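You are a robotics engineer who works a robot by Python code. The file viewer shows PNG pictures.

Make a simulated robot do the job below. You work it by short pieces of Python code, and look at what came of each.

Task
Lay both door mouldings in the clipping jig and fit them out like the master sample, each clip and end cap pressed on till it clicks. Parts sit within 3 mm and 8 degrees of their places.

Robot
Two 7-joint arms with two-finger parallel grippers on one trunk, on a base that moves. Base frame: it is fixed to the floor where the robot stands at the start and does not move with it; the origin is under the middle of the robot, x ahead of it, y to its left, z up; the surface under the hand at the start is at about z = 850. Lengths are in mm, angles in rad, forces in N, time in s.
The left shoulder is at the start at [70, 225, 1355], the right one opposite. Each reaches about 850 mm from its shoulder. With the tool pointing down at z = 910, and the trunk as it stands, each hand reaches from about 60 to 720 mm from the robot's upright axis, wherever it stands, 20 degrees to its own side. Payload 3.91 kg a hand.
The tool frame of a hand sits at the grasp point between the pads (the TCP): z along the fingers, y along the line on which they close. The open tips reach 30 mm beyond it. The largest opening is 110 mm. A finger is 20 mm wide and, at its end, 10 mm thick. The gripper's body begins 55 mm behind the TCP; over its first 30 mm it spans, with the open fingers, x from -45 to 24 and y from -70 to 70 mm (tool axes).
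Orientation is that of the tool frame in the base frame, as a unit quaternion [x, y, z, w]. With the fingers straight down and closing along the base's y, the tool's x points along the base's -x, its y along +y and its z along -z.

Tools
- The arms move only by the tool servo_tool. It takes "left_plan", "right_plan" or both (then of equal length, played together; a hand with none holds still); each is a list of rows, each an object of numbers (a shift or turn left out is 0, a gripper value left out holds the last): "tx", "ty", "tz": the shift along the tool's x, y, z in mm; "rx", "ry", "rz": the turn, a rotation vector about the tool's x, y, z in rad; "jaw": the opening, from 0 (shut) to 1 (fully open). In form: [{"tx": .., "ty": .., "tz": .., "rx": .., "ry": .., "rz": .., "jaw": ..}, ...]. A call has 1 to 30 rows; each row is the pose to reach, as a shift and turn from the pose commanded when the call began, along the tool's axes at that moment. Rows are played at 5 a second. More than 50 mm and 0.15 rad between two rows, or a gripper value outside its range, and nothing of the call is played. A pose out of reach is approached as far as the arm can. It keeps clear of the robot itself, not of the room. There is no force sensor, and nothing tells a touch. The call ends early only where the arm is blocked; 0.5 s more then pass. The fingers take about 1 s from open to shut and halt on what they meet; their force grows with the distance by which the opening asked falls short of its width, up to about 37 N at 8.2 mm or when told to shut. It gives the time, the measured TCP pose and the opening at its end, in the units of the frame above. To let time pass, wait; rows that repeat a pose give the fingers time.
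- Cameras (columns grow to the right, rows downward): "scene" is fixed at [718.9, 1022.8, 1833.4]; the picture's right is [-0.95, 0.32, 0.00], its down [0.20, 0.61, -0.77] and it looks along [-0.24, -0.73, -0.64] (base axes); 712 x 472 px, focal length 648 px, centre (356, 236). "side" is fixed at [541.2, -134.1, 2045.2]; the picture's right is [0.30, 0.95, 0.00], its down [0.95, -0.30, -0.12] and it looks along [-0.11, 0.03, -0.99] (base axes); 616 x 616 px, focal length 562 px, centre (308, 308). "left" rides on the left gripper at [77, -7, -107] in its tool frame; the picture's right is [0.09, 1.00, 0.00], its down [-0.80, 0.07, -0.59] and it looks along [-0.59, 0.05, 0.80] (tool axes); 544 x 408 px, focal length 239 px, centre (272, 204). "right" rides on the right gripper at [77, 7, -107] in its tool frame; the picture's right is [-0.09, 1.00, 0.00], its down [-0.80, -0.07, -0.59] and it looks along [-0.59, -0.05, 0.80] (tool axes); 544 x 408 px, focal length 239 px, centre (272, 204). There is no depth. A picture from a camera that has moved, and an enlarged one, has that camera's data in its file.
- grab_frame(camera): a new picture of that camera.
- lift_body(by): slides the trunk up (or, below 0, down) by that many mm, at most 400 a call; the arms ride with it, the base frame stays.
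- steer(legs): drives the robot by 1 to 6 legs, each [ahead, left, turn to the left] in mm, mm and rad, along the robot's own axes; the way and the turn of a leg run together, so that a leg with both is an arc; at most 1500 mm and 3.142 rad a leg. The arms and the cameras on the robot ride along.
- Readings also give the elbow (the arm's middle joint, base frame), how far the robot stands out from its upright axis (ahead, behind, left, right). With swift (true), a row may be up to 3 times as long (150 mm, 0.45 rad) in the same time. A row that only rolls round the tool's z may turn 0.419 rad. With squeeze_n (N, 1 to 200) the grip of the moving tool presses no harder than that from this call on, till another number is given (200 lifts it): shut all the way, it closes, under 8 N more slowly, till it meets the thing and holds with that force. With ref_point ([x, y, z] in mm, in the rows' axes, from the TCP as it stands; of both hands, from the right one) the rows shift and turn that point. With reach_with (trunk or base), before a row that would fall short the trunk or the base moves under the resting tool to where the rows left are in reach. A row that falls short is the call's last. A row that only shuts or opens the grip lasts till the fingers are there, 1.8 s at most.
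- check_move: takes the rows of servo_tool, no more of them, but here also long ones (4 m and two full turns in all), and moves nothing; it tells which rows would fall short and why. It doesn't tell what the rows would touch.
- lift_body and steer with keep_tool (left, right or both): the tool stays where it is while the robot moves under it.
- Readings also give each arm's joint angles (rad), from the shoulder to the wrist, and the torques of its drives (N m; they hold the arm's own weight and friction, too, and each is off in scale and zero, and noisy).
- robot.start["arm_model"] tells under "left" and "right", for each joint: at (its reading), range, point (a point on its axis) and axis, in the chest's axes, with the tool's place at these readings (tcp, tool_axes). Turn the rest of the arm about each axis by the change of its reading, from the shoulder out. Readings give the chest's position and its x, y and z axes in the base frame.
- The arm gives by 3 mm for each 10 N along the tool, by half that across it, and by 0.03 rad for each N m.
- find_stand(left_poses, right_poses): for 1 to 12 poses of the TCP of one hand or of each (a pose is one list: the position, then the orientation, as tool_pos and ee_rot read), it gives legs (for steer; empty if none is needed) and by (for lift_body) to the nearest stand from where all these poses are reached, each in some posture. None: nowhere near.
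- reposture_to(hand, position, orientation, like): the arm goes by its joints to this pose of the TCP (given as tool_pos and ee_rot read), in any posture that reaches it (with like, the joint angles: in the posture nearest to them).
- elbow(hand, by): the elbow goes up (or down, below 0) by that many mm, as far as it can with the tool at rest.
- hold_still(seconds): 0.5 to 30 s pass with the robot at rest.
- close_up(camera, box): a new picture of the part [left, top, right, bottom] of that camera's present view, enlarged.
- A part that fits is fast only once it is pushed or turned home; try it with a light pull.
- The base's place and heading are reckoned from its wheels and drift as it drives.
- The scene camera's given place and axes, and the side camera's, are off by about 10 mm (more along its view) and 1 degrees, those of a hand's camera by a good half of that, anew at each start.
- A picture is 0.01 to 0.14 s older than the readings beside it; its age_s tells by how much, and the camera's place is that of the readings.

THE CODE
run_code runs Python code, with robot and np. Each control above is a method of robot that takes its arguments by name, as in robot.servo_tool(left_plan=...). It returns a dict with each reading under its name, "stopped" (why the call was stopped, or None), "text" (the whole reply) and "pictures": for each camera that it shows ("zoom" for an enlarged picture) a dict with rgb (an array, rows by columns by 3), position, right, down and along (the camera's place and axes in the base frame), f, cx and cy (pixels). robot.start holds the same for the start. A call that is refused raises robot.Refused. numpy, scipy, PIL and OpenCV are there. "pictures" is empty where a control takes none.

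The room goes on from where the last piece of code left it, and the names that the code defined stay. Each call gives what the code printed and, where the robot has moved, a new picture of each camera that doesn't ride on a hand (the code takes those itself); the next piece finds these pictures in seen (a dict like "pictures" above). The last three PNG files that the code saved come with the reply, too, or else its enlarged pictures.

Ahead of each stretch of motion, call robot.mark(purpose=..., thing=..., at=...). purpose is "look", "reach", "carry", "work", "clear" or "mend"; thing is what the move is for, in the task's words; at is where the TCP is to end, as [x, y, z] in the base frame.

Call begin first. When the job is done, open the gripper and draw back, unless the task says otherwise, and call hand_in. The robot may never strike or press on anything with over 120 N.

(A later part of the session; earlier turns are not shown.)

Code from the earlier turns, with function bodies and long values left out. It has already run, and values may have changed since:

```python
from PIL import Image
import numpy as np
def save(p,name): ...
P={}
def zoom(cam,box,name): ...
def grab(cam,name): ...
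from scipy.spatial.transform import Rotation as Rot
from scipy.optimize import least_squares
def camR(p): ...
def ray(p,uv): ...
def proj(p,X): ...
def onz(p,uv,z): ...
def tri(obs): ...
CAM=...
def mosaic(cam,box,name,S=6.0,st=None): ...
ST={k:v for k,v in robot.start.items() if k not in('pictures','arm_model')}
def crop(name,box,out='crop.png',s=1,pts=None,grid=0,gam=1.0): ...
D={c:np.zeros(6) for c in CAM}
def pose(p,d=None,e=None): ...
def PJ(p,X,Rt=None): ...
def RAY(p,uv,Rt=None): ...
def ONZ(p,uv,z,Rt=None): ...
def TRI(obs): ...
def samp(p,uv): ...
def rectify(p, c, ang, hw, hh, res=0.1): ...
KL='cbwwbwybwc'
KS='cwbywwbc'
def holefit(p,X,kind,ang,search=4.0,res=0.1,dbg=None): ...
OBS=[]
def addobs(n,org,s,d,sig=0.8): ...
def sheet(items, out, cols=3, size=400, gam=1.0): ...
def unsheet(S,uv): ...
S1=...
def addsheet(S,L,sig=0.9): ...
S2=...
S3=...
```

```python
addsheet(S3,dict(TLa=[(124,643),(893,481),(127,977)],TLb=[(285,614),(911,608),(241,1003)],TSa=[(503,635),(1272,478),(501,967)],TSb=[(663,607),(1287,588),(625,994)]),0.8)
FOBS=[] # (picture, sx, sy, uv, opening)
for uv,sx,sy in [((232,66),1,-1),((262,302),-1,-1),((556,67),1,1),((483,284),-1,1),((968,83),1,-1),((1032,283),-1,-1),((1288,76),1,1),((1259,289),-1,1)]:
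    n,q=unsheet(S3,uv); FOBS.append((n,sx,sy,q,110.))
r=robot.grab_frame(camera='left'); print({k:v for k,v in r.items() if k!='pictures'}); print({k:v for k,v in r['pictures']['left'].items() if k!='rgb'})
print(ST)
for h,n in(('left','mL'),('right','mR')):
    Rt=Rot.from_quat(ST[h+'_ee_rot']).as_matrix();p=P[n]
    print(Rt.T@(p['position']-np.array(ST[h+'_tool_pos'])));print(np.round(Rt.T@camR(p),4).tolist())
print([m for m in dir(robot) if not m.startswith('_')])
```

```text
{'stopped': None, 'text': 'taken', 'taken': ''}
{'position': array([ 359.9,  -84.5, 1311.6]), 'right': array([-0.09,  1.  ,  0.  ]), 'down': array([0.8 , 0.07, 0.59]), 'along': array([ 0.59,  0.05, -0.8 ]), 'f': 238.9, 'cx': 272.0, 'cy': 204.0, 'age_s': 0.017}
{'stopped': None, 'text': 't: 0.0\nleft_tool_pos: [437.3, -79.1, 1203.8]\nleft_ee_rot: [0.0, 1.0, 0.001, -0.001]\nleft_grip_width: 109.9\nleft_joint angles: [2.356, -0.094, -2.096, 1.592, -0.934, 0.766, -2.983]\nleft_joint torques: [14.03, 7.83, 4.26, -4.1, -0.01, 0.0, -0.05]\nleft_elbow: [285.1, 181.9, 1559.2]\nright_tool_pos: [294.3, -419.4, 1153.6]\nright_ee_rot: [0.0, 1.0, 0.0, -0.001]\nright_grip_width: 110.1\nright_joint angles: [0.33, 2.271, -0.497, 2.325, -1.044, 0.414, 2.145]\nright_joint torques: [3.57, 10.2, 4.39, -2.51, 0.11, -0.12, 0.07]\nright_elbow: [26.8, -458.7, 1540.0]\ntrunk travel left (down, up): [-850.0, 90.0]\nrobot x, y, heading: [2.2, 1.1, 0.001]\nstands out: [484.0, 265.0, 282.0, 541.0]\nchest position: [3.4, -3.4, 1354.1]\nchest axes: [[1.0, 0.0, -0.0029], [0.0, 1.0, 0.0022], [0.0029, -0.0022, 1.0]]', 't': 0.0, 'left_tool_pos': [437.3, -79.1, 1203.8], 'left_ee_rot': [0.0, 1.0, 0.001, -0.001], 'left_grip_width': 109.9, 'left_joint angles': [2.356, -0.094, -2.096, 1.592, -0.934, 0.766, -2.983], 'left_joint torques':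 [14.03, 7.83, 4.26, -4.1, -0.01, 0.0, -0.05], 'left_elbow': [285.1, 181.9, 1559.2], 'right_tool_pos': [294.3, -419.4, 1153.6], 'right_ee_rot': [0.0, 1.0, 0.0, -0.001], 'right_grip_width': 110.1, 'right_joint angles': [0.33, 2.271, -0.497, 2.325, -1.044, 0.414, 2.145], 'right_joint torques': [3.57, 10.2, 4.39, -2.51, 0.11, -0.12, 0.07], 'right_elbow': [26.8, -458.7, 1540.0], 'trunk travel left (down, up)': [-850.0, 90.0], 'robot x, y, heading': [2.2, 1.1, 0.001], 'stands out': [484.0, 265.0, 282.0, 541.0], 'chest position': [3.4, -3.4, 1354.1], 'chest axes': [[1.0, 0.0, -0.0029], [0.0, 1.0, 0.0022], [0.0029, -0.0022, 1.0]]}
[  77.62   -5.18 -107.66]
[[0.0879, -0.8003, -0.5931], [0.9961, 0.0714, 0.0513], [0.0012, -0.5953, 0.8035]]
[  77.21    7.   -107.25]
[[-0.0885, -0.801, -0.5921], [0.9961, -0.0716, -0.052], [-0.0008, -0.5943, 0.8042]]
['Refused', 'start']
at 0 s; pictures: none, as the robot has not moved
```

```python
import re
def mk_mount(s):
    t=np.array([77.3,-6.85*s,-107.3]);M=np.array([[0.0882*s,-0.8008,-0.5925],[0.9961,0.0710*s,0.0524*s],[0,-0.5948,0.8039]])
    U,_,Vt=np.linalg.svd(M);return U@Vt,t
MNT={'left':mk_mount(1),'right':mk_mount(-1)}
def mount(h,d=None):
    d=D[h] if d is None else d;R,t=MNT[h]
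    return R@Rot.from_rotvec(d[3:]).as_matrix(),t+R@d[:3]
def toolpose(p):
    R,t=pose(p);Rm,tm=mount(p['cam']);Rt=R@Rm.T
    return Rt,t-Rt@tm
PT={};FP=np.array([10.,30.,0.])
ZG={'mould':r'^[LS]\d$','wt':r'^W\d\d$','yt':r'^Y\d\d$','tray':r'^T\d$','nest':r'^N...$','guide':r'^G[SL]...$','fork':r'^F..$','bcap':r'^B[AB]\d$','tab':r'^T[LS].$'}
from scipy.sparse import lil_matrix
EPRI=(0.6,0.002)
def BA(verbose=True,extra=None):
    global FP
    by={}
    for n,k,uv,s in OBS: by.setdefault(k,[]).append((n,uv))
    keys=[k for k in by if len(by[k])>=2]
    for k in keys:
        if k not in PT: PT[k]=TRI(by[k])[0]
    ki={k:i for i,k in enumerate(keys)}
    pics=sorted({o[0] for o in OBS}); eg={}
    for n in pics:
        if P[n]['cam'] in('left','right'): eg.setdefault(P[n].get('grp',n),[]).append(n)
    egs=list(eg); cams=list(CAM)
    ob={n:[o for o in OBS if o[0]==n and o[1] in ki] for n in pics}
    idx={n:np.array([ki[o[1]] for o in ob[n]],int) for n in pics};uv={n:np.array([o[2] for o in ob[n]]).reshape(-1,2) for n in pics};sg={n:np.array([o[3] for o in ob[n]]) for n in pics}
    zg=[[ki[k] for k in keys if re.match(pat,k)] for pat in ZG.values()]
    x0=np.concatenate([D[c] for c in cams]+[FP]+[P[eg[g][0]].get('e',np.zeros(6)) for g in egs]+[PT[k] for k in keys])
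    o1=27;o2=o1+6*len(egs)
    def f(x,det=False):
        d={c:x[6*i:6*i+6] for i,c in enumerate(cams)};fp=x[24:27];X=x[o2:].reshape(-1,3);R=[];dd={}
        for n in pics:
            p=P[n];g=p.get('grp',n)
            e=x[o1+6*egs.index(g):][:6] if g in egs else np.zeros(6)
            r=(PJ(p,X[idx[n]],pose(p,d[p['cam']],e))-uv[n]);dd[n]=r;R.append((r/sg[n][:,None]).ravel())
        fr=[]
        for n,sx,sy,q,w in FOBS:
            p=P[n];r=PJ(p,[sx*fp[0],sy*(w/2+fp[2]),fp[1]],mount(p['cam'],d[p['cam']]))-q;fr.append(r);R.append(r/1.5)
        if det: return dd,np.array(fr)
        R=[np.sign(r)*np.sqrt(2*4*(np.sqrt(1+r**2/4)-1)) for r in R]
        for c in cams:
            s=(3.5,.007) if c in('left','right') else (7,.012)
            R.append(d[c]/np.array([s[0],s[0],s[0]*(1 if c in('left','right') else 2),s[1],s[1],s[1]]))
        R.append((fp-[10,30,0])/[1,.7,.5])
        R.append((x[o1:o2].reshape(-1,6)/np.repeat(EPRI,3)).ravel())
        for g in zg:
            if len(g)>1: R.append((X[g,2]-X[g,2].mean())/0.15)
        if extra: R.append(extra({k:X[i] for k,i in ki.items()},d))
        return np.concatenate(R)
    s=least_squares(f,x0,x_scale='jac',method='lm' if len(x0)<0 else 'trf')
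    x=s.x
    for i,c in enumerate(cams): D[c]=x[6*i:6*i+6].copy()
    FP=x[24:27].copy()
    for i,g in enumerate(egs):
        for n in eg[g]: P[n]['e']=x[o1+6*i:o1+6*i+6].copy()
    for k,i in ki.items(): PT[k]=x[o2+3*i:o2+3*i+3].copy()
    C=np.linalg.inv(s.jac.T@s.jac);sd=np.sqrt(np.diag(C))
    if verbose:
        dd,fr=f(x,True)
        for i,c in enumerate(cams): print(c,D[c][:3],D[c][3:]*1000,'sd',sd[6*i:6*i+3],sd[6*i+3:6*i+6]*1000)
        print('finger',FP,sd[24:27],'res',np.abs(fr).max())
        for n in pics:
            e=P[n].get('e',np.zeros(6));er=np.linalg.norm(dd[n],axis=1)
            print(n,len(er),'rms %.2f'%np.sqrt((er**2).mean()),e[:3],e[3:]*1000,[(ob[n][i][1],round(er[i],1)) for i in np.where(er>3*sg[n])[0]])
        print({k:round(float(np.mean([PT[keys[i]][2] for i in g])),2) for k,g in zip(ZG,zg) if g},'sd pt',sd[o2:o2+3])
    return s
s=BA()
for k in PT: print(k,PT[k],end=' | ')
```

```text
left [0.22 3.95 1.17] [ 4.85 -0.58 -4.92] sd [0.36 0.55 1.27] [2.28 1.98 1.26]
right [-3.   -2.64 -8.69] [2.82 5.51 8.7 ] sd [0.4  0.56 1.34] [2.32 2.14 1.31]
side [ 1.55  0.64 -3.46] [-0.25  0.94 -1.51] sd [1.49 2.05 2.38] [1.76 1.16 1.53]
scene [-2.46 -6.57 -5.72] [-10.53  -3.35 -14.12] sd [2.21 1.87 3.8 ] [0.58 1.31 1.31]
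finger [ 9.49 30.34 -0.52] [0.1  0.68 0.42] res 0.8490948804039817
mC 71 rms 0.52 [0. 0. 0.] [0. 0. 0.] []
mL 56 rms 0.59 [ 0.08 -0.06  0.1 ] [-0.2   0.36 -0.35] []
mR 35 rms 0.45 [-0.1   0.08 -0.15] [0.4  0.24 0.69] []
mS 59 rms 0.75 [0. 0. 0.] [0. 0. 0.] [('S0', np.float64(3.0))]
{'mould': 873.58, 'wt': 880.52, 'yt': 883.34, 'nest': 866.93, 'guide': 873.1, 'fork': 871.95, 'bcap': 861.03, 'tab': 867.65} sd pt [0.99 0.69 1.73]
L0 [447.79 -78.56 873.63] | L2 [460.99  10.98 873.6 ] | L3 [467.92  57.92 873.59] | L4 [474.79 104.7  873.58] | L5 [481.69 151.68 873.6 ] | L6 [488.58 198.48 873.59] | L7 [495.48 245.39 873.57] | L8 [502.36 292.22 873.57] | L9 [508.65 334.96 873.56] | S0 [523.77 -59.22 873.61] | S1 [529.86 -16.27 873.6 ] | S2 [536.32  29.43 873.5 ] | S3 [542.72  75.24 873.56] | S4 [549.16 121.04 873.59] | S5 [555.6  166.84 873.6 ] | S6 [561.95 212.58 873.55] | S7 [568.03 255.34 873.56] | L1 [454.08 -35.92 873.57] | W00 [ 216.85 -454.29  880.5 ] | W01 [ 223.77 -404.62  880.5 ] | W02 [ 230.79 -354.86  880.53] | W03 [ 237.8  -305.12  880.5 ] | W04 [ 244.72 -255.32  880.54] | W13 [ 287.44 -312.1   880.54] | W14 [ 294.32 -262.44  880.55] | Y11 [ 273.41 -411.77  883.34] | Y12 [ 280.46 -362.1   883.35] | GA0 [ 397.75 -249.85  861.05] | GA1 [ 419.31 -278.07  860.82] | GA2 [ 448.91 -254.88  860.85] | GA3 [ 427.43 -227.13  860.96] | GB0 [ 564.99 -383.17  860.66] | GB1 [ 550.91 -415.81  860.79] | GB2 [ 585.26 -430.48  861.46] | GB3 [ 599.41 -397.83  861.09] | BA0 [ 560.23 -502.24  861.  ] | BA1 [ 575.9  -534.12  861.02] | BA2 [ 527.87 -543.41  861.02] | BA3 [ 523.51 -534.55  861.05] | BB0 [ 684.58 -508.95  861.02] | BB1 [ 706.38 -537.39  861.06] | BB2 [ 661.15 -555.78  861.01] | BB3 [ 655.29 -547.82  861.03] | NSmn [336.26 -14.42 866.88] | NSmf [372.66 -18.54 866.93] | NLmn [259.4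  -54.32 866.89] | NSpn [378.12 283.72 866.96] | NSpf [414.15 278.46 866.95] | NLpn [315.73 343.34 866.95] | NLpf [351.73 338.12 866.94] | GSmfa [380.   -15.43 873.04] | GSmfb [384.21  14.19 873.16] | GSmna [329.89  -8.18 873.1 ] | GSmnb [334.02  21.16 873.09] | GLmfa [303.63 -55.08 873.13] | GLmfb [307.76 -25.76 873.1 ] | GSpfa [416.1  242.86 873.08] | GSpfb [420.67 272.97 873.08] | GSpna [366.31 250.37 873.11] | GSpnb [370.45 279.9  873.05] | GLpfa [353.89 302.46 873.12] | GLpfb [358.02 332.34 873.11] | GLpna [303.56 309.91 873.1 ] | GLpnb [307.94 339.34 873.13] | FSa [388.96  59.68 872.01] | FSb [391.75  79.57 872.  ] | FLa [340.28 218.07 871.9 ] | FLb [343.23 238.2  871.88] | TLa [516.3  208.37 867.68] | TLb [517.95 219.74 867.63] | TSa [562.39  28.93 867.66] | TSb [563.95  40.67 867.65] |
at 0 s; pictures: none, as the robot has not moved
```

```python
def U(S,uv): n,q=unsheet(S,uv); return n,q
def vdrop(n,uv,X):
    # height of the point seen at uv that lies straight under X
    o,d=RAY(P[n],uv); t=((X[:2]-o[:2])@d[:2])/(d[:2]@d[:2]); Y=o+t*d
    s=least_squares(lambda z:PJ(P[n],[X[0],X[1],z[0]])-uv,[Y[2]]); return s.x[0],s.fun
a=ONZ(P['mC'],U(S3,(815,950))[1],873.6);b=ONZ(P['mC'],U(S3,(1091,913))[1],873.6);print('long end',a,b,np.linalg.norm(a-b),np.linalg.norm((a+b)/2-PT['L9']))
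print('bottom',vdrop(*U(S3,(816,1011)),a),vdrop(*U(S3,(1088,976)),b))
a=ONZ(P['mC'],U(S3,(1197,948))[1],873.6);b=ONZ(P['mC'],U(S3,(1467,914))[1],873.6);print('short end',a,b,np.linalg.norm(a-b),np.linalg.norm((a+b)/2-PT['S7']))
print('jig plate',vdrop(*U(S2,(1254,318)),PT['NLpf']),vdrop(*U(S2,(867,311)),PT['NSpf']))
print('table',vdrop(*U(S1,(192,293)),PT['GA3']),vdrop(*U(S1,(421,265)),PT['GB3']),vdrop(*U(S1,(328,562)),PT['GA3']))
print('tab bottom',vdrop(*U(S3,(915,679)),PT['TLb']))
print('tray',TRI([('mS',np.array([20,320])+np.array([1049,32])/1.4),('mC',np.array([947,263])/.7),('mR',np.array([806,65])*2.)]),
 TRI([('mS',np.array([20,320])+np.array([1140,641])/1.4),('mC',np.array([689,288])/.7),('mR',np.array([703,405])*2.),('mL',np.array([454,77])/.45)]))
def fitline(keys):
    X=np.array([PT[k] for k in keys]);c=X.mean(0);u=np.linalg.svd(X[:,:2]-c[:2])[2][0];u=u*np.sign(u[1])
    c2=(X[0]+X[-1])/2
    return c2,np.arctan2(u[1],u[0]),(X[:,:2]-c2[:2])@u
for nm,n in(('L',10),('S',8)):
    c,a,sx=fitline([f'{nm}{i}' for i in range(n)]);print(nm,c,np.degrees(a),sx)
AJ=np.radians(90-8.05)
def uvw(a): return np.array([np.cos(a),np.sin(a),0]),np.array([np.sin(a),-np.cos(a),0])
u,v=uvw(AJ)
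for k in PT:
    if re.match(r'^(N...|G[SL]...|F..)$',k): print(k,'%.2f %.2f'%((PT[k]-[305.6,142,0])@u,(PT[k]-[305.6,142,0])@v),end=' | ')
im=rectify(P['mS'],np.array([430,135,873.6]),AJ,250,170,0.35);Image.fromarray(im).save('a.png')
```

```text
long end [527.97 344.34 873.6 ] [492.86 349.37 873.6 ] 35.46684200131471 12.020697226315889
bottom (np.float64(860.7287129326186), array([-0.07,  0.  ])) (np.float64(860.3017006749183), array([0.77, 0.01]))
short end [587.27 264.52 873.6 ] [551.97 269.65 873.6 ] 35.66785869439162 11.853903190841086
jig plate (np.float64(855.6464383922574), array([-1.77, -0.23])) (np.float64(855.5281677955751), array([-0.87, -0.05]))
table (np.float64(844.305086084111), array([-0.35,  0.02])) (np.float64(844.439685340353), array([ 1.68, -0.24])) (np.float64(846.1905557937037), array([-0.03, -0.08]))
tab bottom (np.float64(860.1286675376623), array([-0.47,  0.02]))
tray (array([ 219.57, -221.79,  856.72]), array([0.49, 0.98, 0.57])) (array([ 377.63, -243.6 ,  856.9 ]), array([0.47, 0.58, 0.72, 0.39]))
L [478.22 128.2  873.59] 81.62925879495964 [-208.99 -165.88 -118.48  -71.03  -23.74   23.74   71.04  118.46  165.79  208.99]
S [545.9   98.06 873.59] 82.00200857881298 [-158.83 -115.45  -69.3   -23.04   23.21   69.46  115.64  158.83]
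NSmn -150.58 52.26 | NSmf -149.57 88.89 | NLmn -200.86 -18.25 | NSpn 150.48 51.96 | NSpf 150.32 88.37 | NLpn 200.77 -18.16 | NLpf 200.64 18.21 | GSmfa -145.46 95.72 | GSmfb -115.54 95.73 | GSmna -145.29 45.09 | GSmnb -115.67 45.06 | GLmfa -195.42 25.65 | GLmfb -165.81 25.63 | GSpfa 115.34 95.29 | GSpfb 145.80 95.60 | GSpna 115.81 44.93 | GSpnb 145.62 44.90 | GLpfa 165.64 25.34 | GLpfb 195.81 25.25 | GLpna 165.97 -25.53 | GLpnb 195.72 -25.32 | FSa -69.83 94.07 | FSb -49.76 94.04 | FLa 80.18 23.69 | FLb 100.52 23.79 |
at 0 s; pictures: a.png
```

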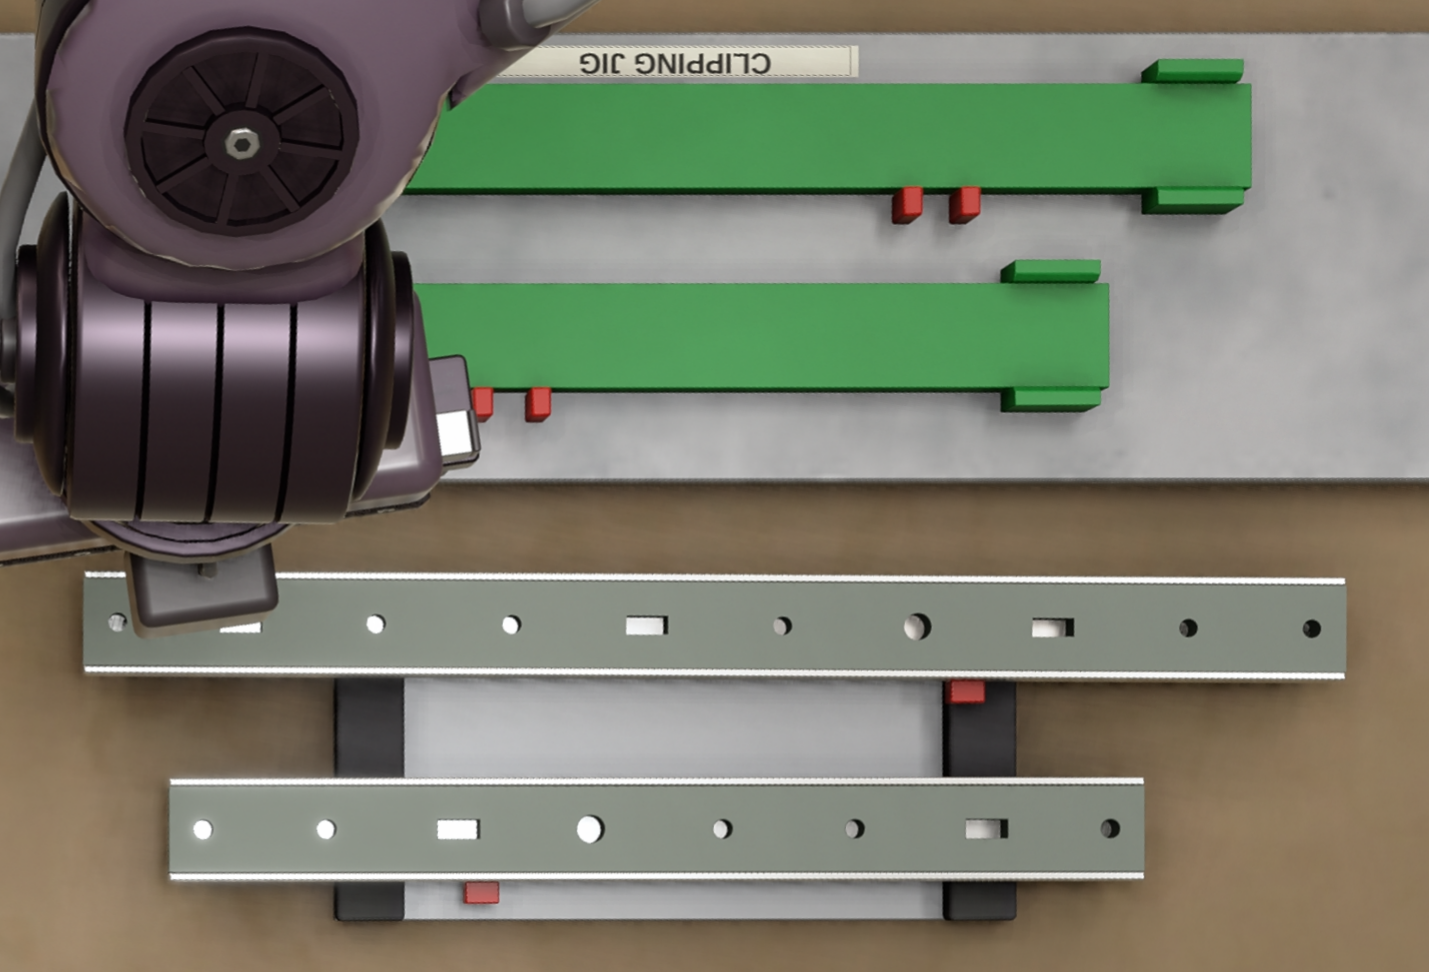

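```python
from scipy.spatial.transform import Slerp
def Rpsi(psi):
    x=np.array([np.cos(psi),np.sin(psi),0]);z=np.array([0,0,-1.]);return np.array([x,np.cross(z,x),z]).T
CMD={h:[np.array(ST[h+'_tool_pos'],float),Rpsi(np.pi)] for h in('left','right')}
JAW={'left':110.,'right':110.}
def rows_from(h,poses,jaws=None):
    p0,R0=CMD[h];rows=[]
    for i,(p,R) in enumerate(poses):
        t=R0.T@(p-p0);r=Rot.from_matrix(R0.T@R).as_rotvec()
        d=dict(tx=float(t[0]),ty=float(t[1]),tz=float(t[2]),rx=float(r[0]),ry=float(r[1]),rz=float(r[2]))
        if jaws is not None and jaws[i] is not None: d['jaw']=float(np.clip(jaws[i]/110.,0,1))
        rows.append(d)
    return rows
def path(h,wps,vmax=42.,wmax=0.135,rad=40.,acc=14.,vend=None,vstart=None):
    # wps: (position, rotation or None); rounded corners, eased ends; orientation runs between the given keys
    Q=[CMD[h][0]]+[np.array(w[0],float) for w in wps];Rs=[CMD[h][1]]+[w[1] for w in wps]
    pts=[Q[0]];key=[0]
    for i in range(1,len(Q)-1):
        a,b,c=Q[i-1],Q[i],Q[i+1];la,lc=np.linalg.norm(b-a),np.linalg.norm(c-b)
        rr=wps[i-1][2] if len(wps[i-1])>2 else rad
        ra=min(rr,la*(0.5 if i>1 else 0.95));rc=min(rr,lc*(0.5 if i<len(Q)-2 else 0.95))
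        s=b+(a-b)*ra/max(la,1e-6);e=b+(c-b)*rc/max(lc,1e-6)
        pts+=list(np.linspace(pts[-1],s,40)[1:]);tt=np.linspace(0,1,41)[1:,None]
        key.append(len(pts)+19);pts+=list((1-tt)**2*s+2*tt*(1-tt)*b+tt**2*e)
    pts+=list(np.linspace(pts[-1],Q[-1],60)[1:]);key.append(len(pts)-1);pts=np.array(pts)
    L=np.r_[0,np.cumsum(np.linalg.norm(np.diff(pts,axis=0),axis=1)+1e-6)]
    ks=[(L[k],R) for k,R in zip(key,Rs) if R is not None]
    if ks[-1][0]<L[-1]: ks.append((L[-1],ks[-1][1]))
    sl=Slerp([k[0] for k in ks],Rot.from_matrix([k[1] for k in ks]))
    s=np.linspace(0,L[-1],1500);pp=np.stack([np.interp(s,L,pts[:,k]) for k in range(3)],1);rr=sl(np.minimum(s,ks[-1][0]))
    ds=s[1];dw=(rr[:-1].inv()*rr[1:]).magnitude()
    v=np.minimum(vmax,wmax*ds/np.maximum(dw,1e-12));sm=(s[:-1]+s[1:])/2
    v0=(vstart or 0);v1=(vend or 0)
    v=np.minimum(v,np.sqrt(v0**2+2*acc*sm));v=np.minimum(v,np.sqrt(v1**2+2*acc*(L[-1]-sm)))
    T=np.r_[0,np.cumsum(ds/v)];n=max(1,int(np.ceil(T[-1])))
    ss=np.interp(np.arange(1,n+1)/n*T[-1],T,s);ss[-1]=L[-1]
    return [(np.array([np.interp(x,L,pts[:,k]) for k in range(3)]),sl(min(x,ks[-1][0])).as_matrix()) for x in ss]
LOG=[]
def play(h,poses,jaws=None,**kw):
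    global ST
    rows=rows_from(h,poses,jaws)
    r=robot.servo_tool(**{h+'_plan':rows},**kw)
    CMD[h]=[poses[-1][0].copy(),poses[-1][1].copy()]
    if jaws is not None:
        for j in jaws:
            if j is not None: JAW[h]=j
    ST={k:v for k,v in r.items() if k!='pictures'};report(h,len(rows));return r
def report(h,n=0):
    pos=np.array(ST[h+'_tool_pos']);R=Rot.from_quat(ST[h+'_ee_rot']).as_matrix()
    er=Rot.from_matrix(R@CMD[h][1].T).as_rotvec()
    LOG.append((h,CMD[h][0].copy(),CMD[h][1].copy(),ST))
    print(f"t={ST['t']} rows={n} {h} pos={pos} -cmd={pos-CMD[h][0]} rot(mrad)={er*1000} grip={ST[h+'_grip_width']} stopped={ST['stopped']}")
    print('   q',ST[h+'_joint angles'],'tau',ST[h+'_joint torques'],'chest',ST.get('chest position'))
    if ST['stopped']: print(ST['text'])
def chk(h,poses):
    r=robot.check_move(**{h+'_plan':rows_from(h,poses)});print(r['text'])
aL=np.radians(81.63);aS=np.radians(82.0)
ps=path('left',[([478.2,128.2,1010],Rpsi(aL),70),([478.2,128.2,960],Rpsi(aL))])
print(len(ps),np.array([p for p,_ in ps]))
chk('left',ps+[(np.array([478.2,128.2,893]),Rpsi(aL)),(np.array([305.6,142,900]),Rpsi(AJ)),(np.array([546,98,893]),Rpsi(aS)),(np.array([375,132,900]),Rpsi(AJ))])
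RR=Rpsi(AJ+np.pi)
chk('right',[(np.array(p,float),RR) for p in [(217,-454,890),(345,-270,890),(276,-64,910),(335,350,910),(398,290,910),(353,-25,910),(430,-250,880),(580,-410,880),(680,-535,880)]])
```

```text
17 [[ 438.3   -74.02 1199.05]
 [ 440.95  -60.61 1186.52]
 [ 443.91  -45.62 1172.5 ]
 [ 446.87  -30.62 1158.48]
 [ 449.82  -15.62 1144.46]
 [ 452.78   -0.63 1130.44]
 [ 455.74   14.37 1116.42]
 [ 458.7    29.36 1102.4 ]
 [ 461.66   44.36 1088.38]
 [ 464.62   59.36 1074.36]
 [ 467.58   74.35 1060.34]
 [ 470.47   89.   1045.96]
 [ 473.1   102.34 1030.3 ]
 [ 475.35  113.77 1013.16]
 [ 477.57  125.01  986.33]
 [ 478.18  128.08  967.03]
 [ 478.2   128.2   960.  ]]
left hand would fall short: row 4, 5, 6, 7, 8, 9, 10, 11, 12, 13, 14, 15, 16, 17, 18, 19, 20, 21 (row 4: joint 3, 7 at its end (1 is at the shoulder); short by 7.0 mm and 0.035 rad; another posture of the arm reaches the last pose; with reach_with the robot looks for a place from which the rows are in reach)
right hand would fall short: row 4, 5, 6, 7, 8, 9 (row 4: the arm would meet the robot's body; short by 186.0 mm and 0.0 rad; no clear posture reaches the last pose from here; it does with the base 100.0 mm ahead and 0.0 to the left and the trunk moved by -150.0; with reach_with the robot looks for a place from which the rows are in reach)
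at 0 s; pictures: scene, side
```

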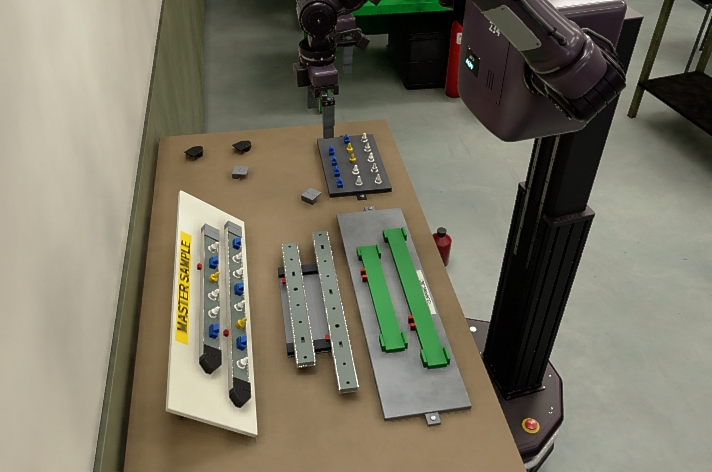

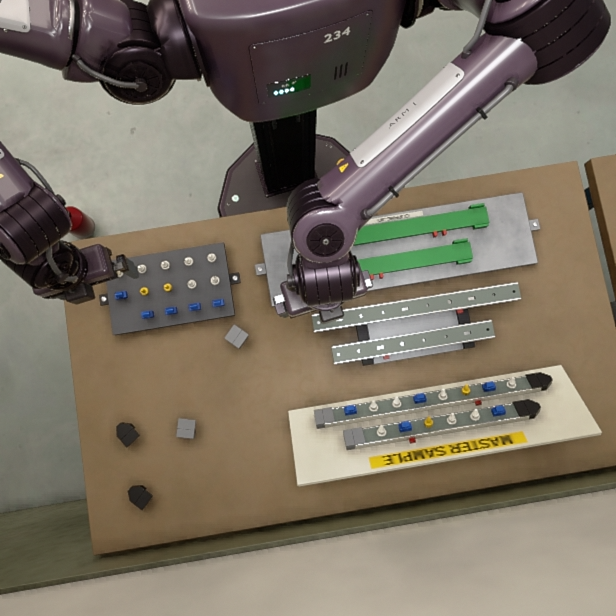

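```python
ps=path('left',[([478.2,128.2,1010],Rpsi(aL+np.pi),70),([478.2,128.2,960],Rpsi(aL+np.pi))])
chk('left',ps+[(np.array([478.2,128.2,893]),Rpsi(aL+np.pi)),(np.array([305.6,142,900]),Rpsi(AJ+np.pi)),(np.array([546,98,893]),Rpsi(aS+np.pi)),(np.array([375,132,900]),Rpsi(AJ+np.pi)),(np.array([330,450,1080]),Rpsi(AJ+np.pi))])
p=dict(P['side0'],cam='side')
print('table edge',ONZ(p,[(140,228),(577,162),(93,553),(585,160)],845))
print('base',ONZ(p,[(219,212),(230,170),(250,150),(345,150),(320,135)],250))
AM=robot.start['arm_model']
def FK(h,q):
    m=AM[h];R=np.eye(3);t=np.zeros(3);pts=[];axs=[]
    for k in range(7):
        a=np.array(m['axis'][k]);a/=np.linalg.norm(a);c=np.array(m['point'][k])
        pts.append(R@c+t);axs.append(R@a)
        Rk=Rot.from_rotvec(a*(q[k]-m['at'][k])).as_matrix();t=t+R@(c-Rk@c);R=R@Rk
    return R@np.array(m['tcp'])+t,R@np.array(m['tool_axes']).T,np.array(pts),np.array(axs)
def pq(p,R): return [float(x) for x in p]+[float(x) for x in Rot.from_matrix(R).as_quat()]
allp=[(217,-454,890),(345,-270,890),(276,-64,910),(338,360,905),(400,305,905),(353,-25,910),(430,-250,880),(580,-410,880),(680,-535,880)]
r=robot.find_stand(right_poses=[pq(p,RR) for p in allp]);print(r['text'])
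r=robot.find_stand(right_poses=[pq(p,RR) for p in allp[:8]]);print(r['text'])
```

```text
every row is in reach
table edge [[ 130.59 -388.05  845.  ]
 [ 275.73  578.77  845.  ]
 [ 759.63 -661.25  845.  ]
 [ 276.72  597.39  845.  ]]
base [[ -47.56 -252.31  250.  ]
 [-173.92 -177.28  250.  ]
 [-220.22  -94.18  250.  ]
 [-125.82  207.64  250.  ]
 [-200.4   143.91  250.  ]]
legs: [[75.0, -150.0, 0.0], [0.0, 0.0, 1.047]]
by: 0.0
legs: [[75.0, 75.0, 0.0], [0.0, 0.0, 0.524]]
by: 0.0
at 0 s; pictures: scene, side
```

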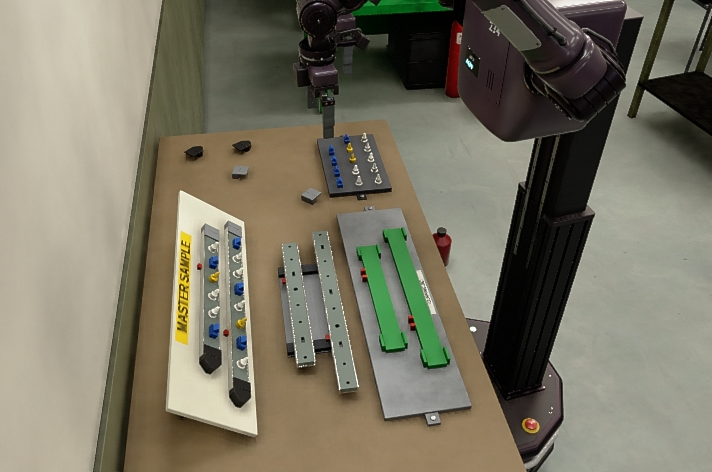

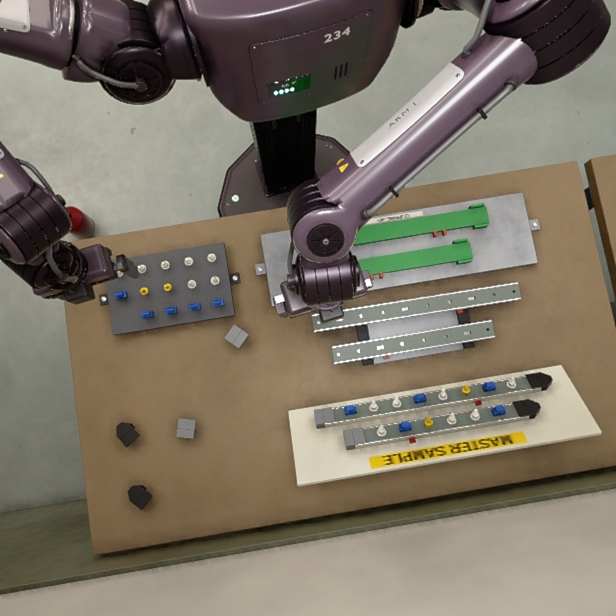

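```python
def jaws_for(h,n,j,a=0.0,b=0.7):
    t=np.clip((np.arange(1,n+1)/n-a)/max(b-a,1e-6),0,1);return list(JAW[h]+(j-JAW[h])*t)
robot.mark(purpose='reach',thing='long door moulding',at=[478,128,894])
ps=path('left',[([478.2,128.2,1010],Rpsi(aL+np.pi),70),([478.2,128.2,955],Rpsi(aL+np.pi))])
r=play('left',ps,jaws_for('left',len(ps),56))
p=grab('left','t');p['cam']='left'
Rt=Rot.from_quat(ST['left_ee_rot']).as_matrix();print(Rt.T@(p['position']-np.array(ST['left_tool_pos'])))
```

```text
t=4.1 rows=15 left pos=[475.9 130.8 956.1] -cmd=[-2.3  2.6  1.1] rot(mrad)=[-1.31  1.51 -1.17] grip=55.8 stopped=None
   q [1.707, 0.436, -2.217, 1.642, -0.976, 0.082, -2.096] tau [16.97, 0.58, 6.22, -0.73, -0.02, -0.12, 0.01] chest [5.1, -0.7, 1354.5]
t (408, 544, 3) {'position': array([ 471.3,   53.2, 1064.1]), 'right': array([-1.  ,  0.06, -0.  ]), 'down': array([0.05, 0.8 , 0.59]), 'along': array([ 0.03,  0.59, -0.8 ]), 'f': 238.9, 'cx': 272.0, 'cy': 204.0, 'age_s': 0.017}
[  77.6    -6.69 -107.89]
at 4 s; pictures: scene, side, t.png
```

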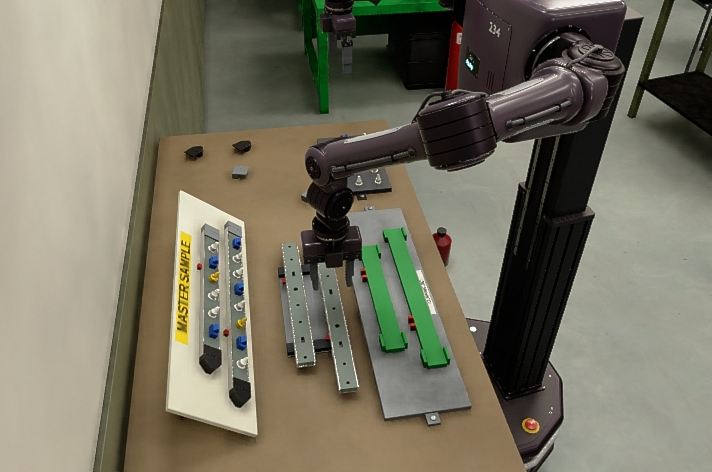

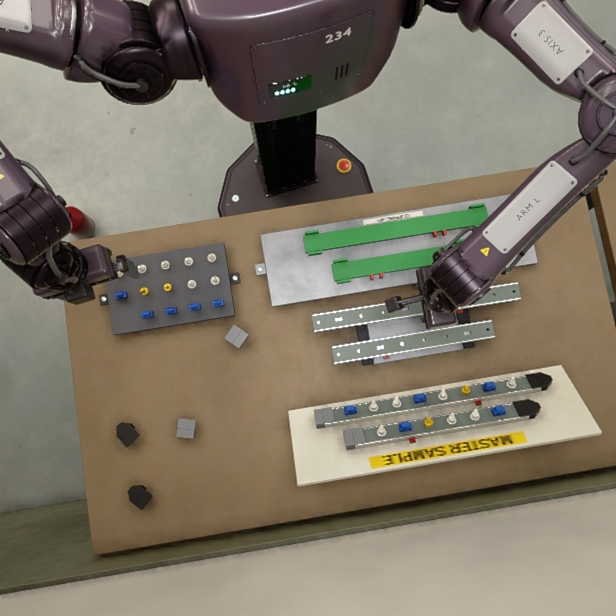

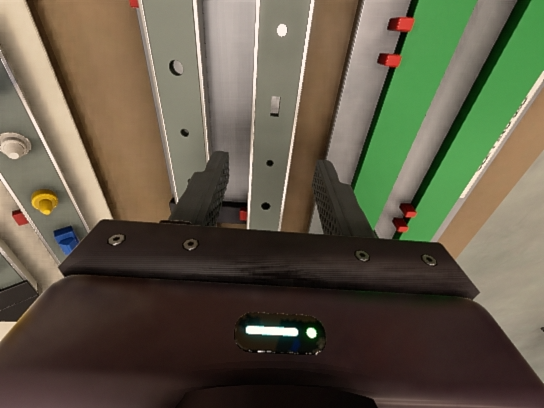

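```python
mosaic('left',[130,0,430,240],'L1')
p=P['L1']
for k in ['L3','L4','L5','L6','S3','S4']:
    K=(KL if k[0]=='L' else KS)[int(k[1])]
    h=holefit(p,PT[k],K,aL,search=6);print(k,h and (np.round([h['q'],h['rms'],h['dr'],h['n']],2),h['X']-PT[k]))
    OBS.append(('L1',k,h['uv'],0.8))
def fing(p,w): return PJ(p,[[sx*FP[0],sy*(w/2+FP[2]),FP[1]] for sy in(-1,1) for sx in(1,-1)],mount(p['cam']))
q=fing(p,55.8)
S=sheet([('L1',(q[0]+q[1])/2,110),('L1',(q[2]+q[3])/2,110)]+[('L1',PJ(p,PT[k]),110) for k in['FSa','FSb','FLa']],'a.png',3,440,0.6)
print([ (q[i]-S['items'][i//2][1]+110)*2+[440*(i//2),0] for i in range(4)])
```

```text
L3 (array([ 0.68,  0.02, -0.08,  1.  ]), array([-2.46,  0.07,  0.  ]))
L4 (array([0.66, 0.02, 0.16, 1.  ]), array([-2.67,  0.47,  0.  ]))
L5 (array([0.77, 0.01, 0.07, 1.  ]), array([-2.64,  0.85,  0.  ]))
L6 (array([0.81, 0.01, 0.07, 1.  ]), array([-2.58,  1.34,  0.  ]))
S3 (array([0.72, 0.04, 0.29, 1.  ]), array([-2.26,  0.15,  0.  ]))
S4 (array([0.62, 0.02, 0.22, 1.  ]), array([-2.14,  0.5 ,  0.  ]))
[array([217.86,  62.1 ]), array([222.14, 377.9 ]), array([693.49,  67.93]), array([626.51, 372.07])]
at 4 s; pictures: a.png
```

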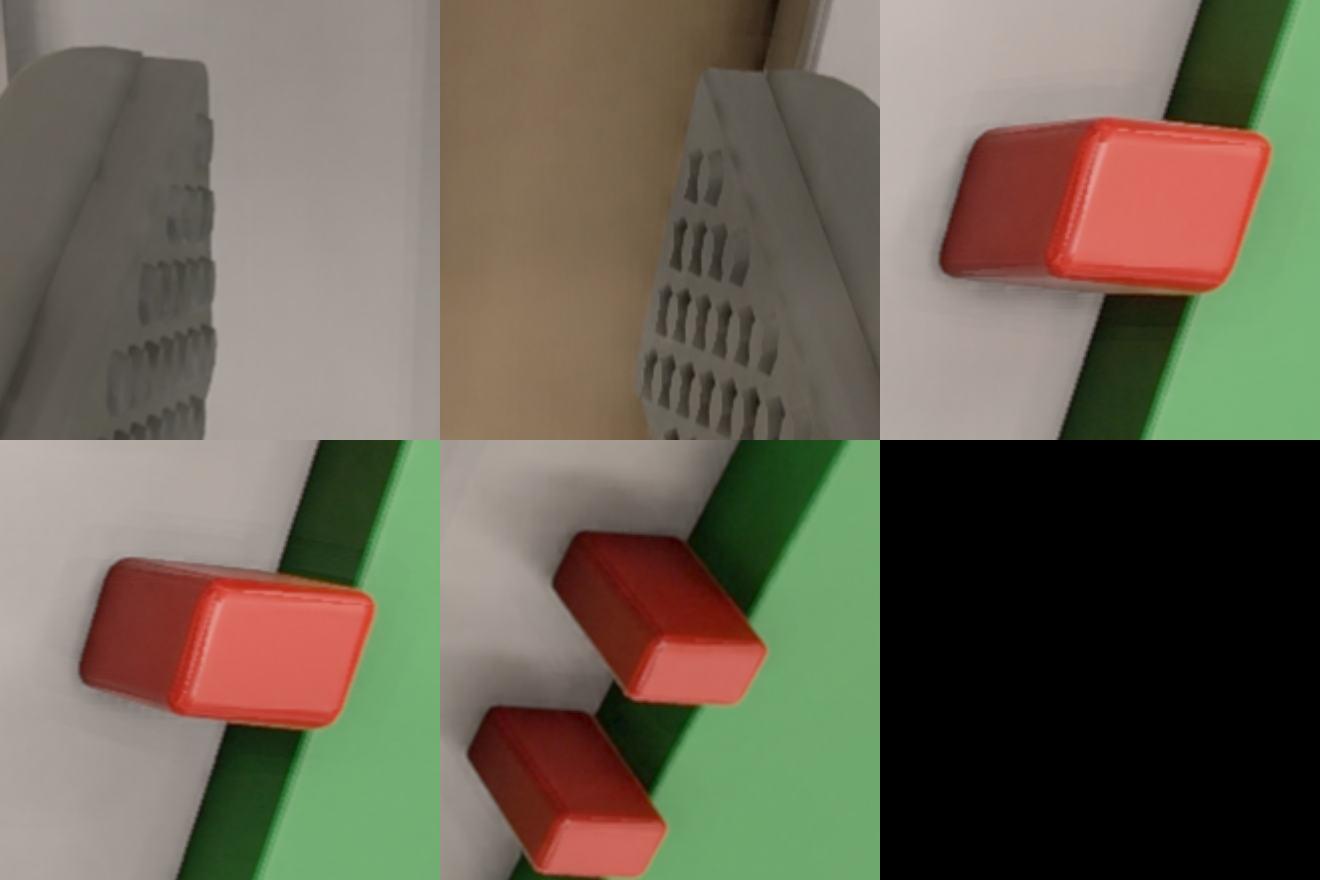

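```python
addsheet(S,dict(FSa=[(1162,203)],FSb=[(272,654)],FLa=[(696,673)],FLb=[(602,848)]),1.5)
for uv,sx,sy in [((207,62),1,-1),((214,380),-1,-1),((702,68),1,1),((635,383),-1,1)]:
    n,q=unsheet(S,uv); FOBS.append((n,sx,sy,q,55.8))
EPRI=(1.2,0.002)
s=BA()
for nm,n in(('L',10),('S',8)):
    c,a,sx=fitline([f'{nm}{i}' for i in range(n)]);print(nm,c,np.degrees(a),sx)
Rt,t=toolpose(P['L1']);print(t,Rot.from_matrix(Rt@CMD['left'][1].T).as_rotvec()*1000)
print(ST['text'])
```

```text
left [ 0.29  4.35 -0.9 ] [ 6.36 -0.92 -5.02] sd [0.3  0.5  0.79] [1.84 1.72 1.14]
right [ -3.04  -2.45 -11.09] [3.05 5.45 8.68] sd [0.4  0.56 0.77] [2.3  2.12 1.31]
side [ 0.7  -0.6  -2.92] [ 0.4   0.73 -1.55] sd [1.53 2.02 2.52] [1.69 1.13 1.45]
scene [-1.14 -9.69 -2.35] [-10.44  -3.27 -14.31] sd [1.99 1.54 3.78] [0.58 1.26 1.24]
finger [ 9.68 30.52  0.31] [0.07 0.67 0.17] res 4.053001370776883
L1 10 rms 0.86 [ 0.49  0.33 -0.37] [-1.1  -0.36 -0.56] []
mC 71 rms 0.49 [0. 0. 0.] [0. 0. 0.] []
mL 56 rms 0.70 [-0.42 -0.62  0.22] [ 0.22 -0.4  -0.14] []
mR 35 rms 0.45 [-0.04  0.44 -0.11] [0.44 0.1  0.73] []
mS 59 rms 0.76 [0. 0. 0.] [0. 0. 0.] [('S0', np.float64(3.0))]
{'mould': 876.85, 'wt': 883.84, 'yt': 886.65, 'nest': 870.26, 'guide': 876.42, 'fork': 875.21, 'bcap': 864.34, 'tab': 870.93} sd pt [0.82 0.76 1.46]
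L [476.12 126.97 876.87] 81.63543650315427 [-208.35 -165.37 -118.11  -70.79  -23.63   23.69   70.85  118.1   165.28  208.35]
S [543.59  96.92 876.85] 82.0057514606551 [-158.33 -115.09  -69.08  -23.01   23.12   69.24  115.28  158.33]
[476.4  130.85 956.33] [-1.36 -0.53 -0.97]
t: 4.1
left_tool_pos: [475.9, 130.8, 956.1]
left_ee_rot: [-0.653, 0.757, 0.0, -0.001]
left_grip_width: 55.8
left_joint angles: [1.707, 0.436, -2.217, 1.642, -0.976, 0.082, -2.096]
left_joint torques: [16.97, 0.58, 6.22, -0.73, -0.02, -0.12, 0.01]
left_elbow: [347.0, 340.2, 1379.0]
right_tool_pos: [294.6, -419.2, 1153.8]
right_ee_rot: [0.0, 1.0, 0.0, -0.001]
right_grip_width: 110.1
right_joint angles: [0.332, 2.272, -0.499, 2.321, -1.044, 0.419, 2.14]
right_joint torques: [3.66, 10.02, 4.2, -2.42, 0.12, -0.13, 0.06]
right_elbow: [26.1, -461.0, 1533.9]
left joints allow a turn about the tool's z of: [1.047, -5.236]
trunk travel left (down, up): [-850.0, 90.0]
robot x, y, heading: [2.2, 1.1, 0.001]
stands out: [535.0, 265.0, 414.0, 539.0]
chest position: [5.1, -0.7, 1354.5]
chest axes: [[1.0, 0.0, -0.0033], [0.0, 1.0, 0.0012], [0.0033, -0.0012, 1.0]]
at 4 s; pictures: none, as the robot has not moved
```

```python
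def rebase(h,p,rot=False):
    Rt,t=toolpose(p);print('rebase',t-CMD[h][0],Rot.from_matrix(Rt@CMD[h][1].T).as_rotvec()*1000)
    CMD[h][0]=t.copy()
    if rot: CMD[h][1]=Rt.copy()
rebase('left',P['L1'])
cL_,aL,_=fitline([f'L{i}' for i in range(10)])
g=np.array([cL_[0],cL_[1],896.0])
ps=path('left',[(g+[0,0,30],Rpsi(aL+np.pi),15),(g,Rpsi(aL+np.pi))],vmax=25,acc=9)
r=play('left',ps+[ps[-1]],[None]*len(ps)+[0],squeeze_n=200)
p=grab('left','t');p['cam']='left'
```

```text
rebase [-1.8   2.65  1.33] [-1.36 -0.53 -0.97]
t=6.5 rows=7 left pos=[476.  125.7 896.5] -cmd=[-0.12 -1.27  0.5 ] rot(mrad)=[ 3.23  5.44 -1.26] grip=36.0 stopped=None
   q [1.567, 0.363, -2.253, 1.499, -0.89, 0.044, -2.136] tau [17.36, 0.7, 5.56, -1.22, 0.14, -0.43, 0.04] chest [3.5, -1.2, 1354.6]
t (408, 544, 3) {'position': array([ 471.2,   48.2, 1003.3]), 'right': array([-1.  ,  0.06,  0.01]), 'down': array([0.05, 0.8 , 0.6 ]), 'along': array([ 0.03,  0.6 , -0.8 ]), 'f': 238.9, 'cx': 272.0, 'cy': 204.0, 'age_s': 0.026}
at 7 s; pictures: scene, side, t.png
```

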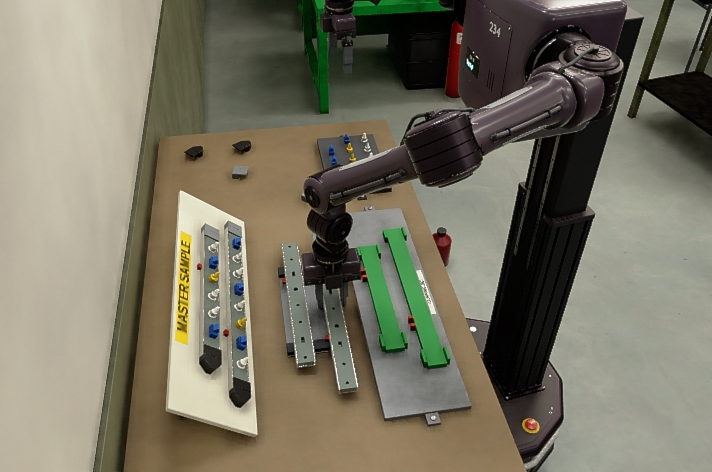

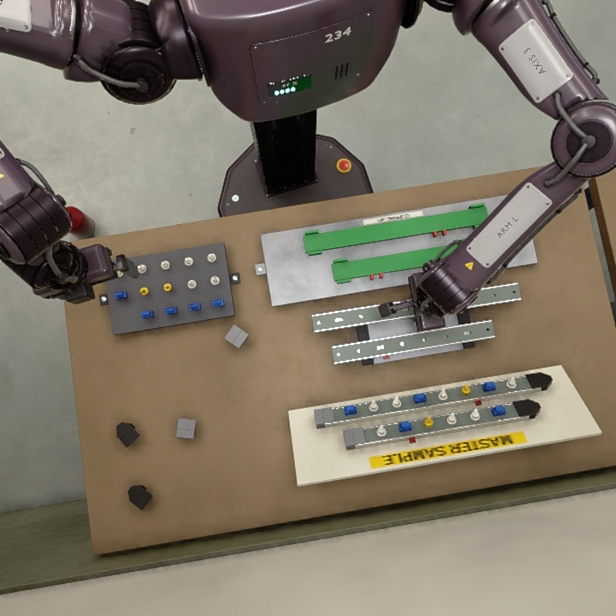

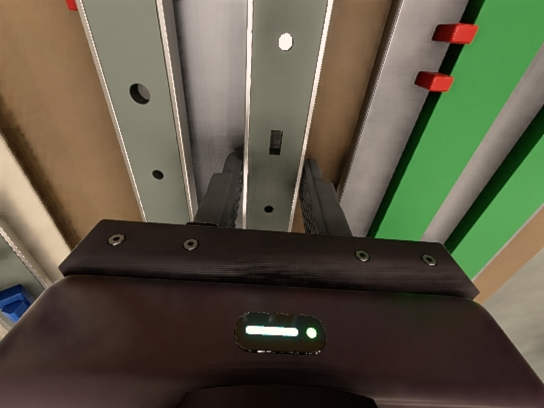

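```python
mosaic('left',[110,0,490,230],'L2')
p=P['L2']
for k in ['L3','L4','L5','S3','S4']:
    K=(KL if k[0]=='L' else KS)[int(k[1])]
    h=holefit(p,PT[k],K,aL,search=5);print(k,h and (np.round([h['q'],h['rms'],h['dr'],h['n']],2),h['X']-PT[k]))
    if k[0]=='S': OBS.append(('L2',k,h['uv'],0.8))
def jigframe():
    gs=[k for k in PT if re.match(r'^G[SL]...$',k)]
    tpl=lambda k:((1 if k[2]=='p' else -1)*((200 if k[1]=='L' else 150)-20)+(15 if k[4]=='b' else -15),(70 if k[1]=='S' else 0)+(25.2 if k[3]=='f' else -25.2))
    T=np.array([tpl(k) for k in gs]);X=np.array([PT[k][:2] for k in gs])
    def f(z):
        u,v=uvw(z[2]);return (z[:2]+z[3]*(T[:,:1]*u[:2]+T[:,1:]*v[:2])-X).ravel()
    s=least_squares(f,[304,141,AJ,1]);return s.x,np.abs(s.fun).max()
jf,e=jigframe();print(jf,np.degrees(jf[2]),jf[3],e);AJ=jf[2];JC=np.array([jf[0],jf[1],0])
uJ,vJ=uvw(AJ)
print('forks',((PT['FLa']+PT['FLb'])/2-JC)@uJ,((PT['FSa']+PT['FSb'])/2-JC)@uJ,'tabs',((PT['TLa']+PT['TLb'])/2-cL_)@uvw(aL)[0],((PT['TSa']+PT['TSb'])/2-fitline([f'S{i}' for i in range(8)])[0])@uvw(aS)[0])
robot.mark(purpose='carry',thing='long door moulding',at=[float(JC[0]),float(JC[1]),903.5])
RJ=Rpsi(AJ+np.pi)
ps=path('left',[(g+[0,0,45],None,30),(JC+[0,0,945],RJ,25),(JC+[0,0,915],RJ)],vmax=34,acc=10)
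r=play('left',ps)
p=grab('left','t');p['cam']='left'
```

```text
L3 (array([0.72, 0.03, 0.09, 1.  ]), array([-1.19, -0.42,  0.  ]))
L4 (array([0.69, 0.02, 0.1 , 1.  ]), array([-1.08, -0.16,  0.  ]))
L5 (array([0.78, 0.  , 0.06, 1.  ]), array([-1.13,  0.05,  0.  ]))
S3 (array([0.77, 0.02, 0.22, 1.  ]), array([-1.72, -0.18,  0.  ]))
S4 (array([0.61, 0.02, 0.17, 1.  ]), array([-1.73,  0.01,  0.  ]))
[304.09 140.76   1.43   1.  ] 81.99986845079658 1.00103358691381 0.30170786806451133
forks 90.1185539630082 -60.062408903274296 tabs 90.32151160187247 -60.05068474877219
t=9.1 rows=10 left pos=[304.2 139.  915.6] -cmd=[ 0.11 -1.76  0.6 ] rot(mrad)=[4.33 1.11 5.18] grip=36.0 stopped=None
   q [1.501, 0.628, -2.194, 2.108, -1.005, -0.375, -1.887] tau [12.46, -0.31, 5.58, 1.69, 0.07, -0.11, -0.04] chest [3.7, -1.5, 1354.5]
t (408, 544, 3) {'position': array([ 300.7,   61.1, 1022.8]), 'right': array([-1.  ,  0.05,  0.  ]), 'down': array([0.04, 0.8 , 0.6 ]), 'along': array([ 0.03,  0.6 , -0.8 ]), 'f': 238.9, 'cx': 272.0, 'cy': 204.0, 'age_s': 0.026}
at 9 s; pictures: scene, side, t.png
```

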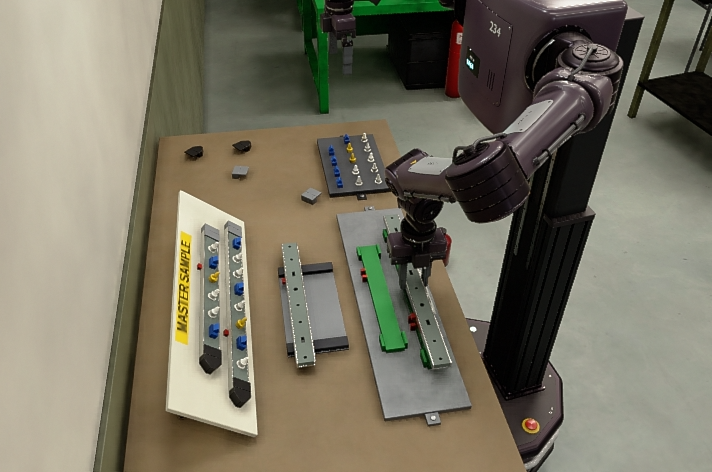

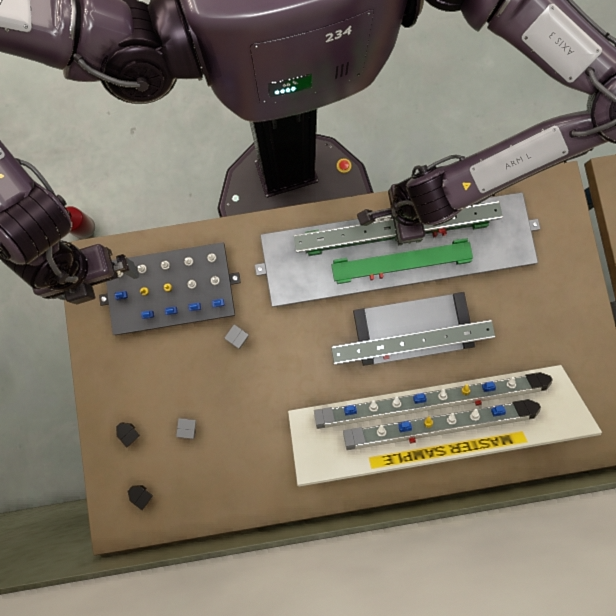

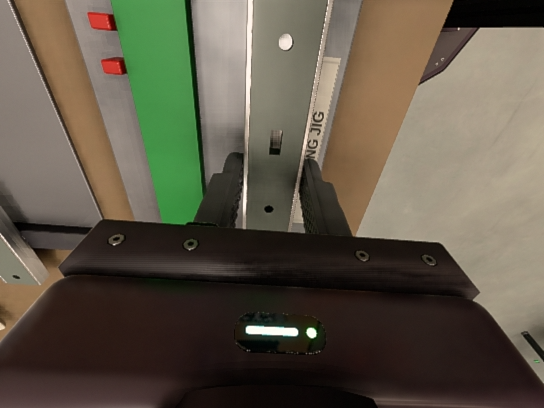

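```python
OFF={'L':np.array([-208,-165.1,-117.9,-70.75,-23.6,23.6,70.75,117.9,165.1,208]),'S':np.array([-158,-115,-69,-23,23,69,115,158.])}
KK={'L':KL,'S':KS}
def mpts(nm,z):
    u=np.array([np.cos(z[3])*np.cos(z[4]),np.sin(z[3])*np.cos(z[4]),np.sin(z[4])]);return z[:3]+1.001*OFF[nm][:,None]*u
def box_for(cam,X,m=6):
    p0=dict(P['side0' if cam=='side' else 'scene0'],cam=cam);q=PJ(p0,X);return [q[:,0].min()-m,q[:,1].min()-m,q[:,0].max()+m,q[:,1].max()+m]
def mould_pose(nm,z0,pics,skip=(),search=4):
    z=np.array(z0,float)
    for it in range(2):
        ob=[]
        for n in pics:
            for i,X in enumerate(mpts(nm,z)):
                if i in skip: continue
                q=PJ(P[n],X);H,W=P[n]['rgb'].shape[:2]
                if not(15<q[0]<W-15 and 15<q[1]<H-15): continue
                h=holefit(P[n],X,KK[nm][i],z[3],search=search if it==0 else 2)
                if h and h['q']>0.45 and h['rms']<0.1 and abs(h['dr'])<0.35 and h['n']>0.7: ob.append((n,i,h['uv']))
        f=lambda z:np.concatenate([PJ(P[n],mpts(nm,z)[i])-uv for n,i,uv in ob])
        s=least_squares(f,z,loss='cauchy',f_scale=0.7,x_scale=[1,1,1,.005,.005]);z=s.x
    er=np.linalg.norm(s.fun.reshape(-1,2),axis=1)
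    print(nm,[(n,i,round(e,1)) for (n,i,_),e in zip(ob,er.tolist())])
    c=z[:3]-JC-(70*vJ if nm=='S' else 0)
    print(' along %.2f across %.2f top z %.2f yaw %.1f mrad pitch %.1f mrad'%(c@uJ,c@vJ,z[2],(z[3]-AJ)*1000,z[4]*1000))
    return z
z0=np.r_[JC[:2],896,AJ,0]
mosaic('side',box_for('side',mpts('L',z0),14),'s1');mosaic('scene',box_for('scene',mpts('L',z0),14),'c1')
zL=mould_pose('L',z0,['s1','c1'])
crop('s1',[0,0,4000,4000],'a.png',1)
```

```text
L [('s1', 0, 0.3), ('s1', 1, 0.1), ('s1', 2, 0.2), ('s1', 3, 0.2), ('s1', 8, 0.3), ('s1', 9, 0.4), ('c1', 0, 0.1), ('c1', 1, 0.1), ('c1', 4, 0.1), ('c1', 5, 0.1), ('c1', 6, 0.1), ('c1', 7, 0.2), ('c1', 8, 0.2), ('c1', 9, 0.2)]
 along -0.07 across 0.28 top z 896.55 yaw 4.0 mrad pitch 1.0 mrad
at 9 s; pictures: a.png
```

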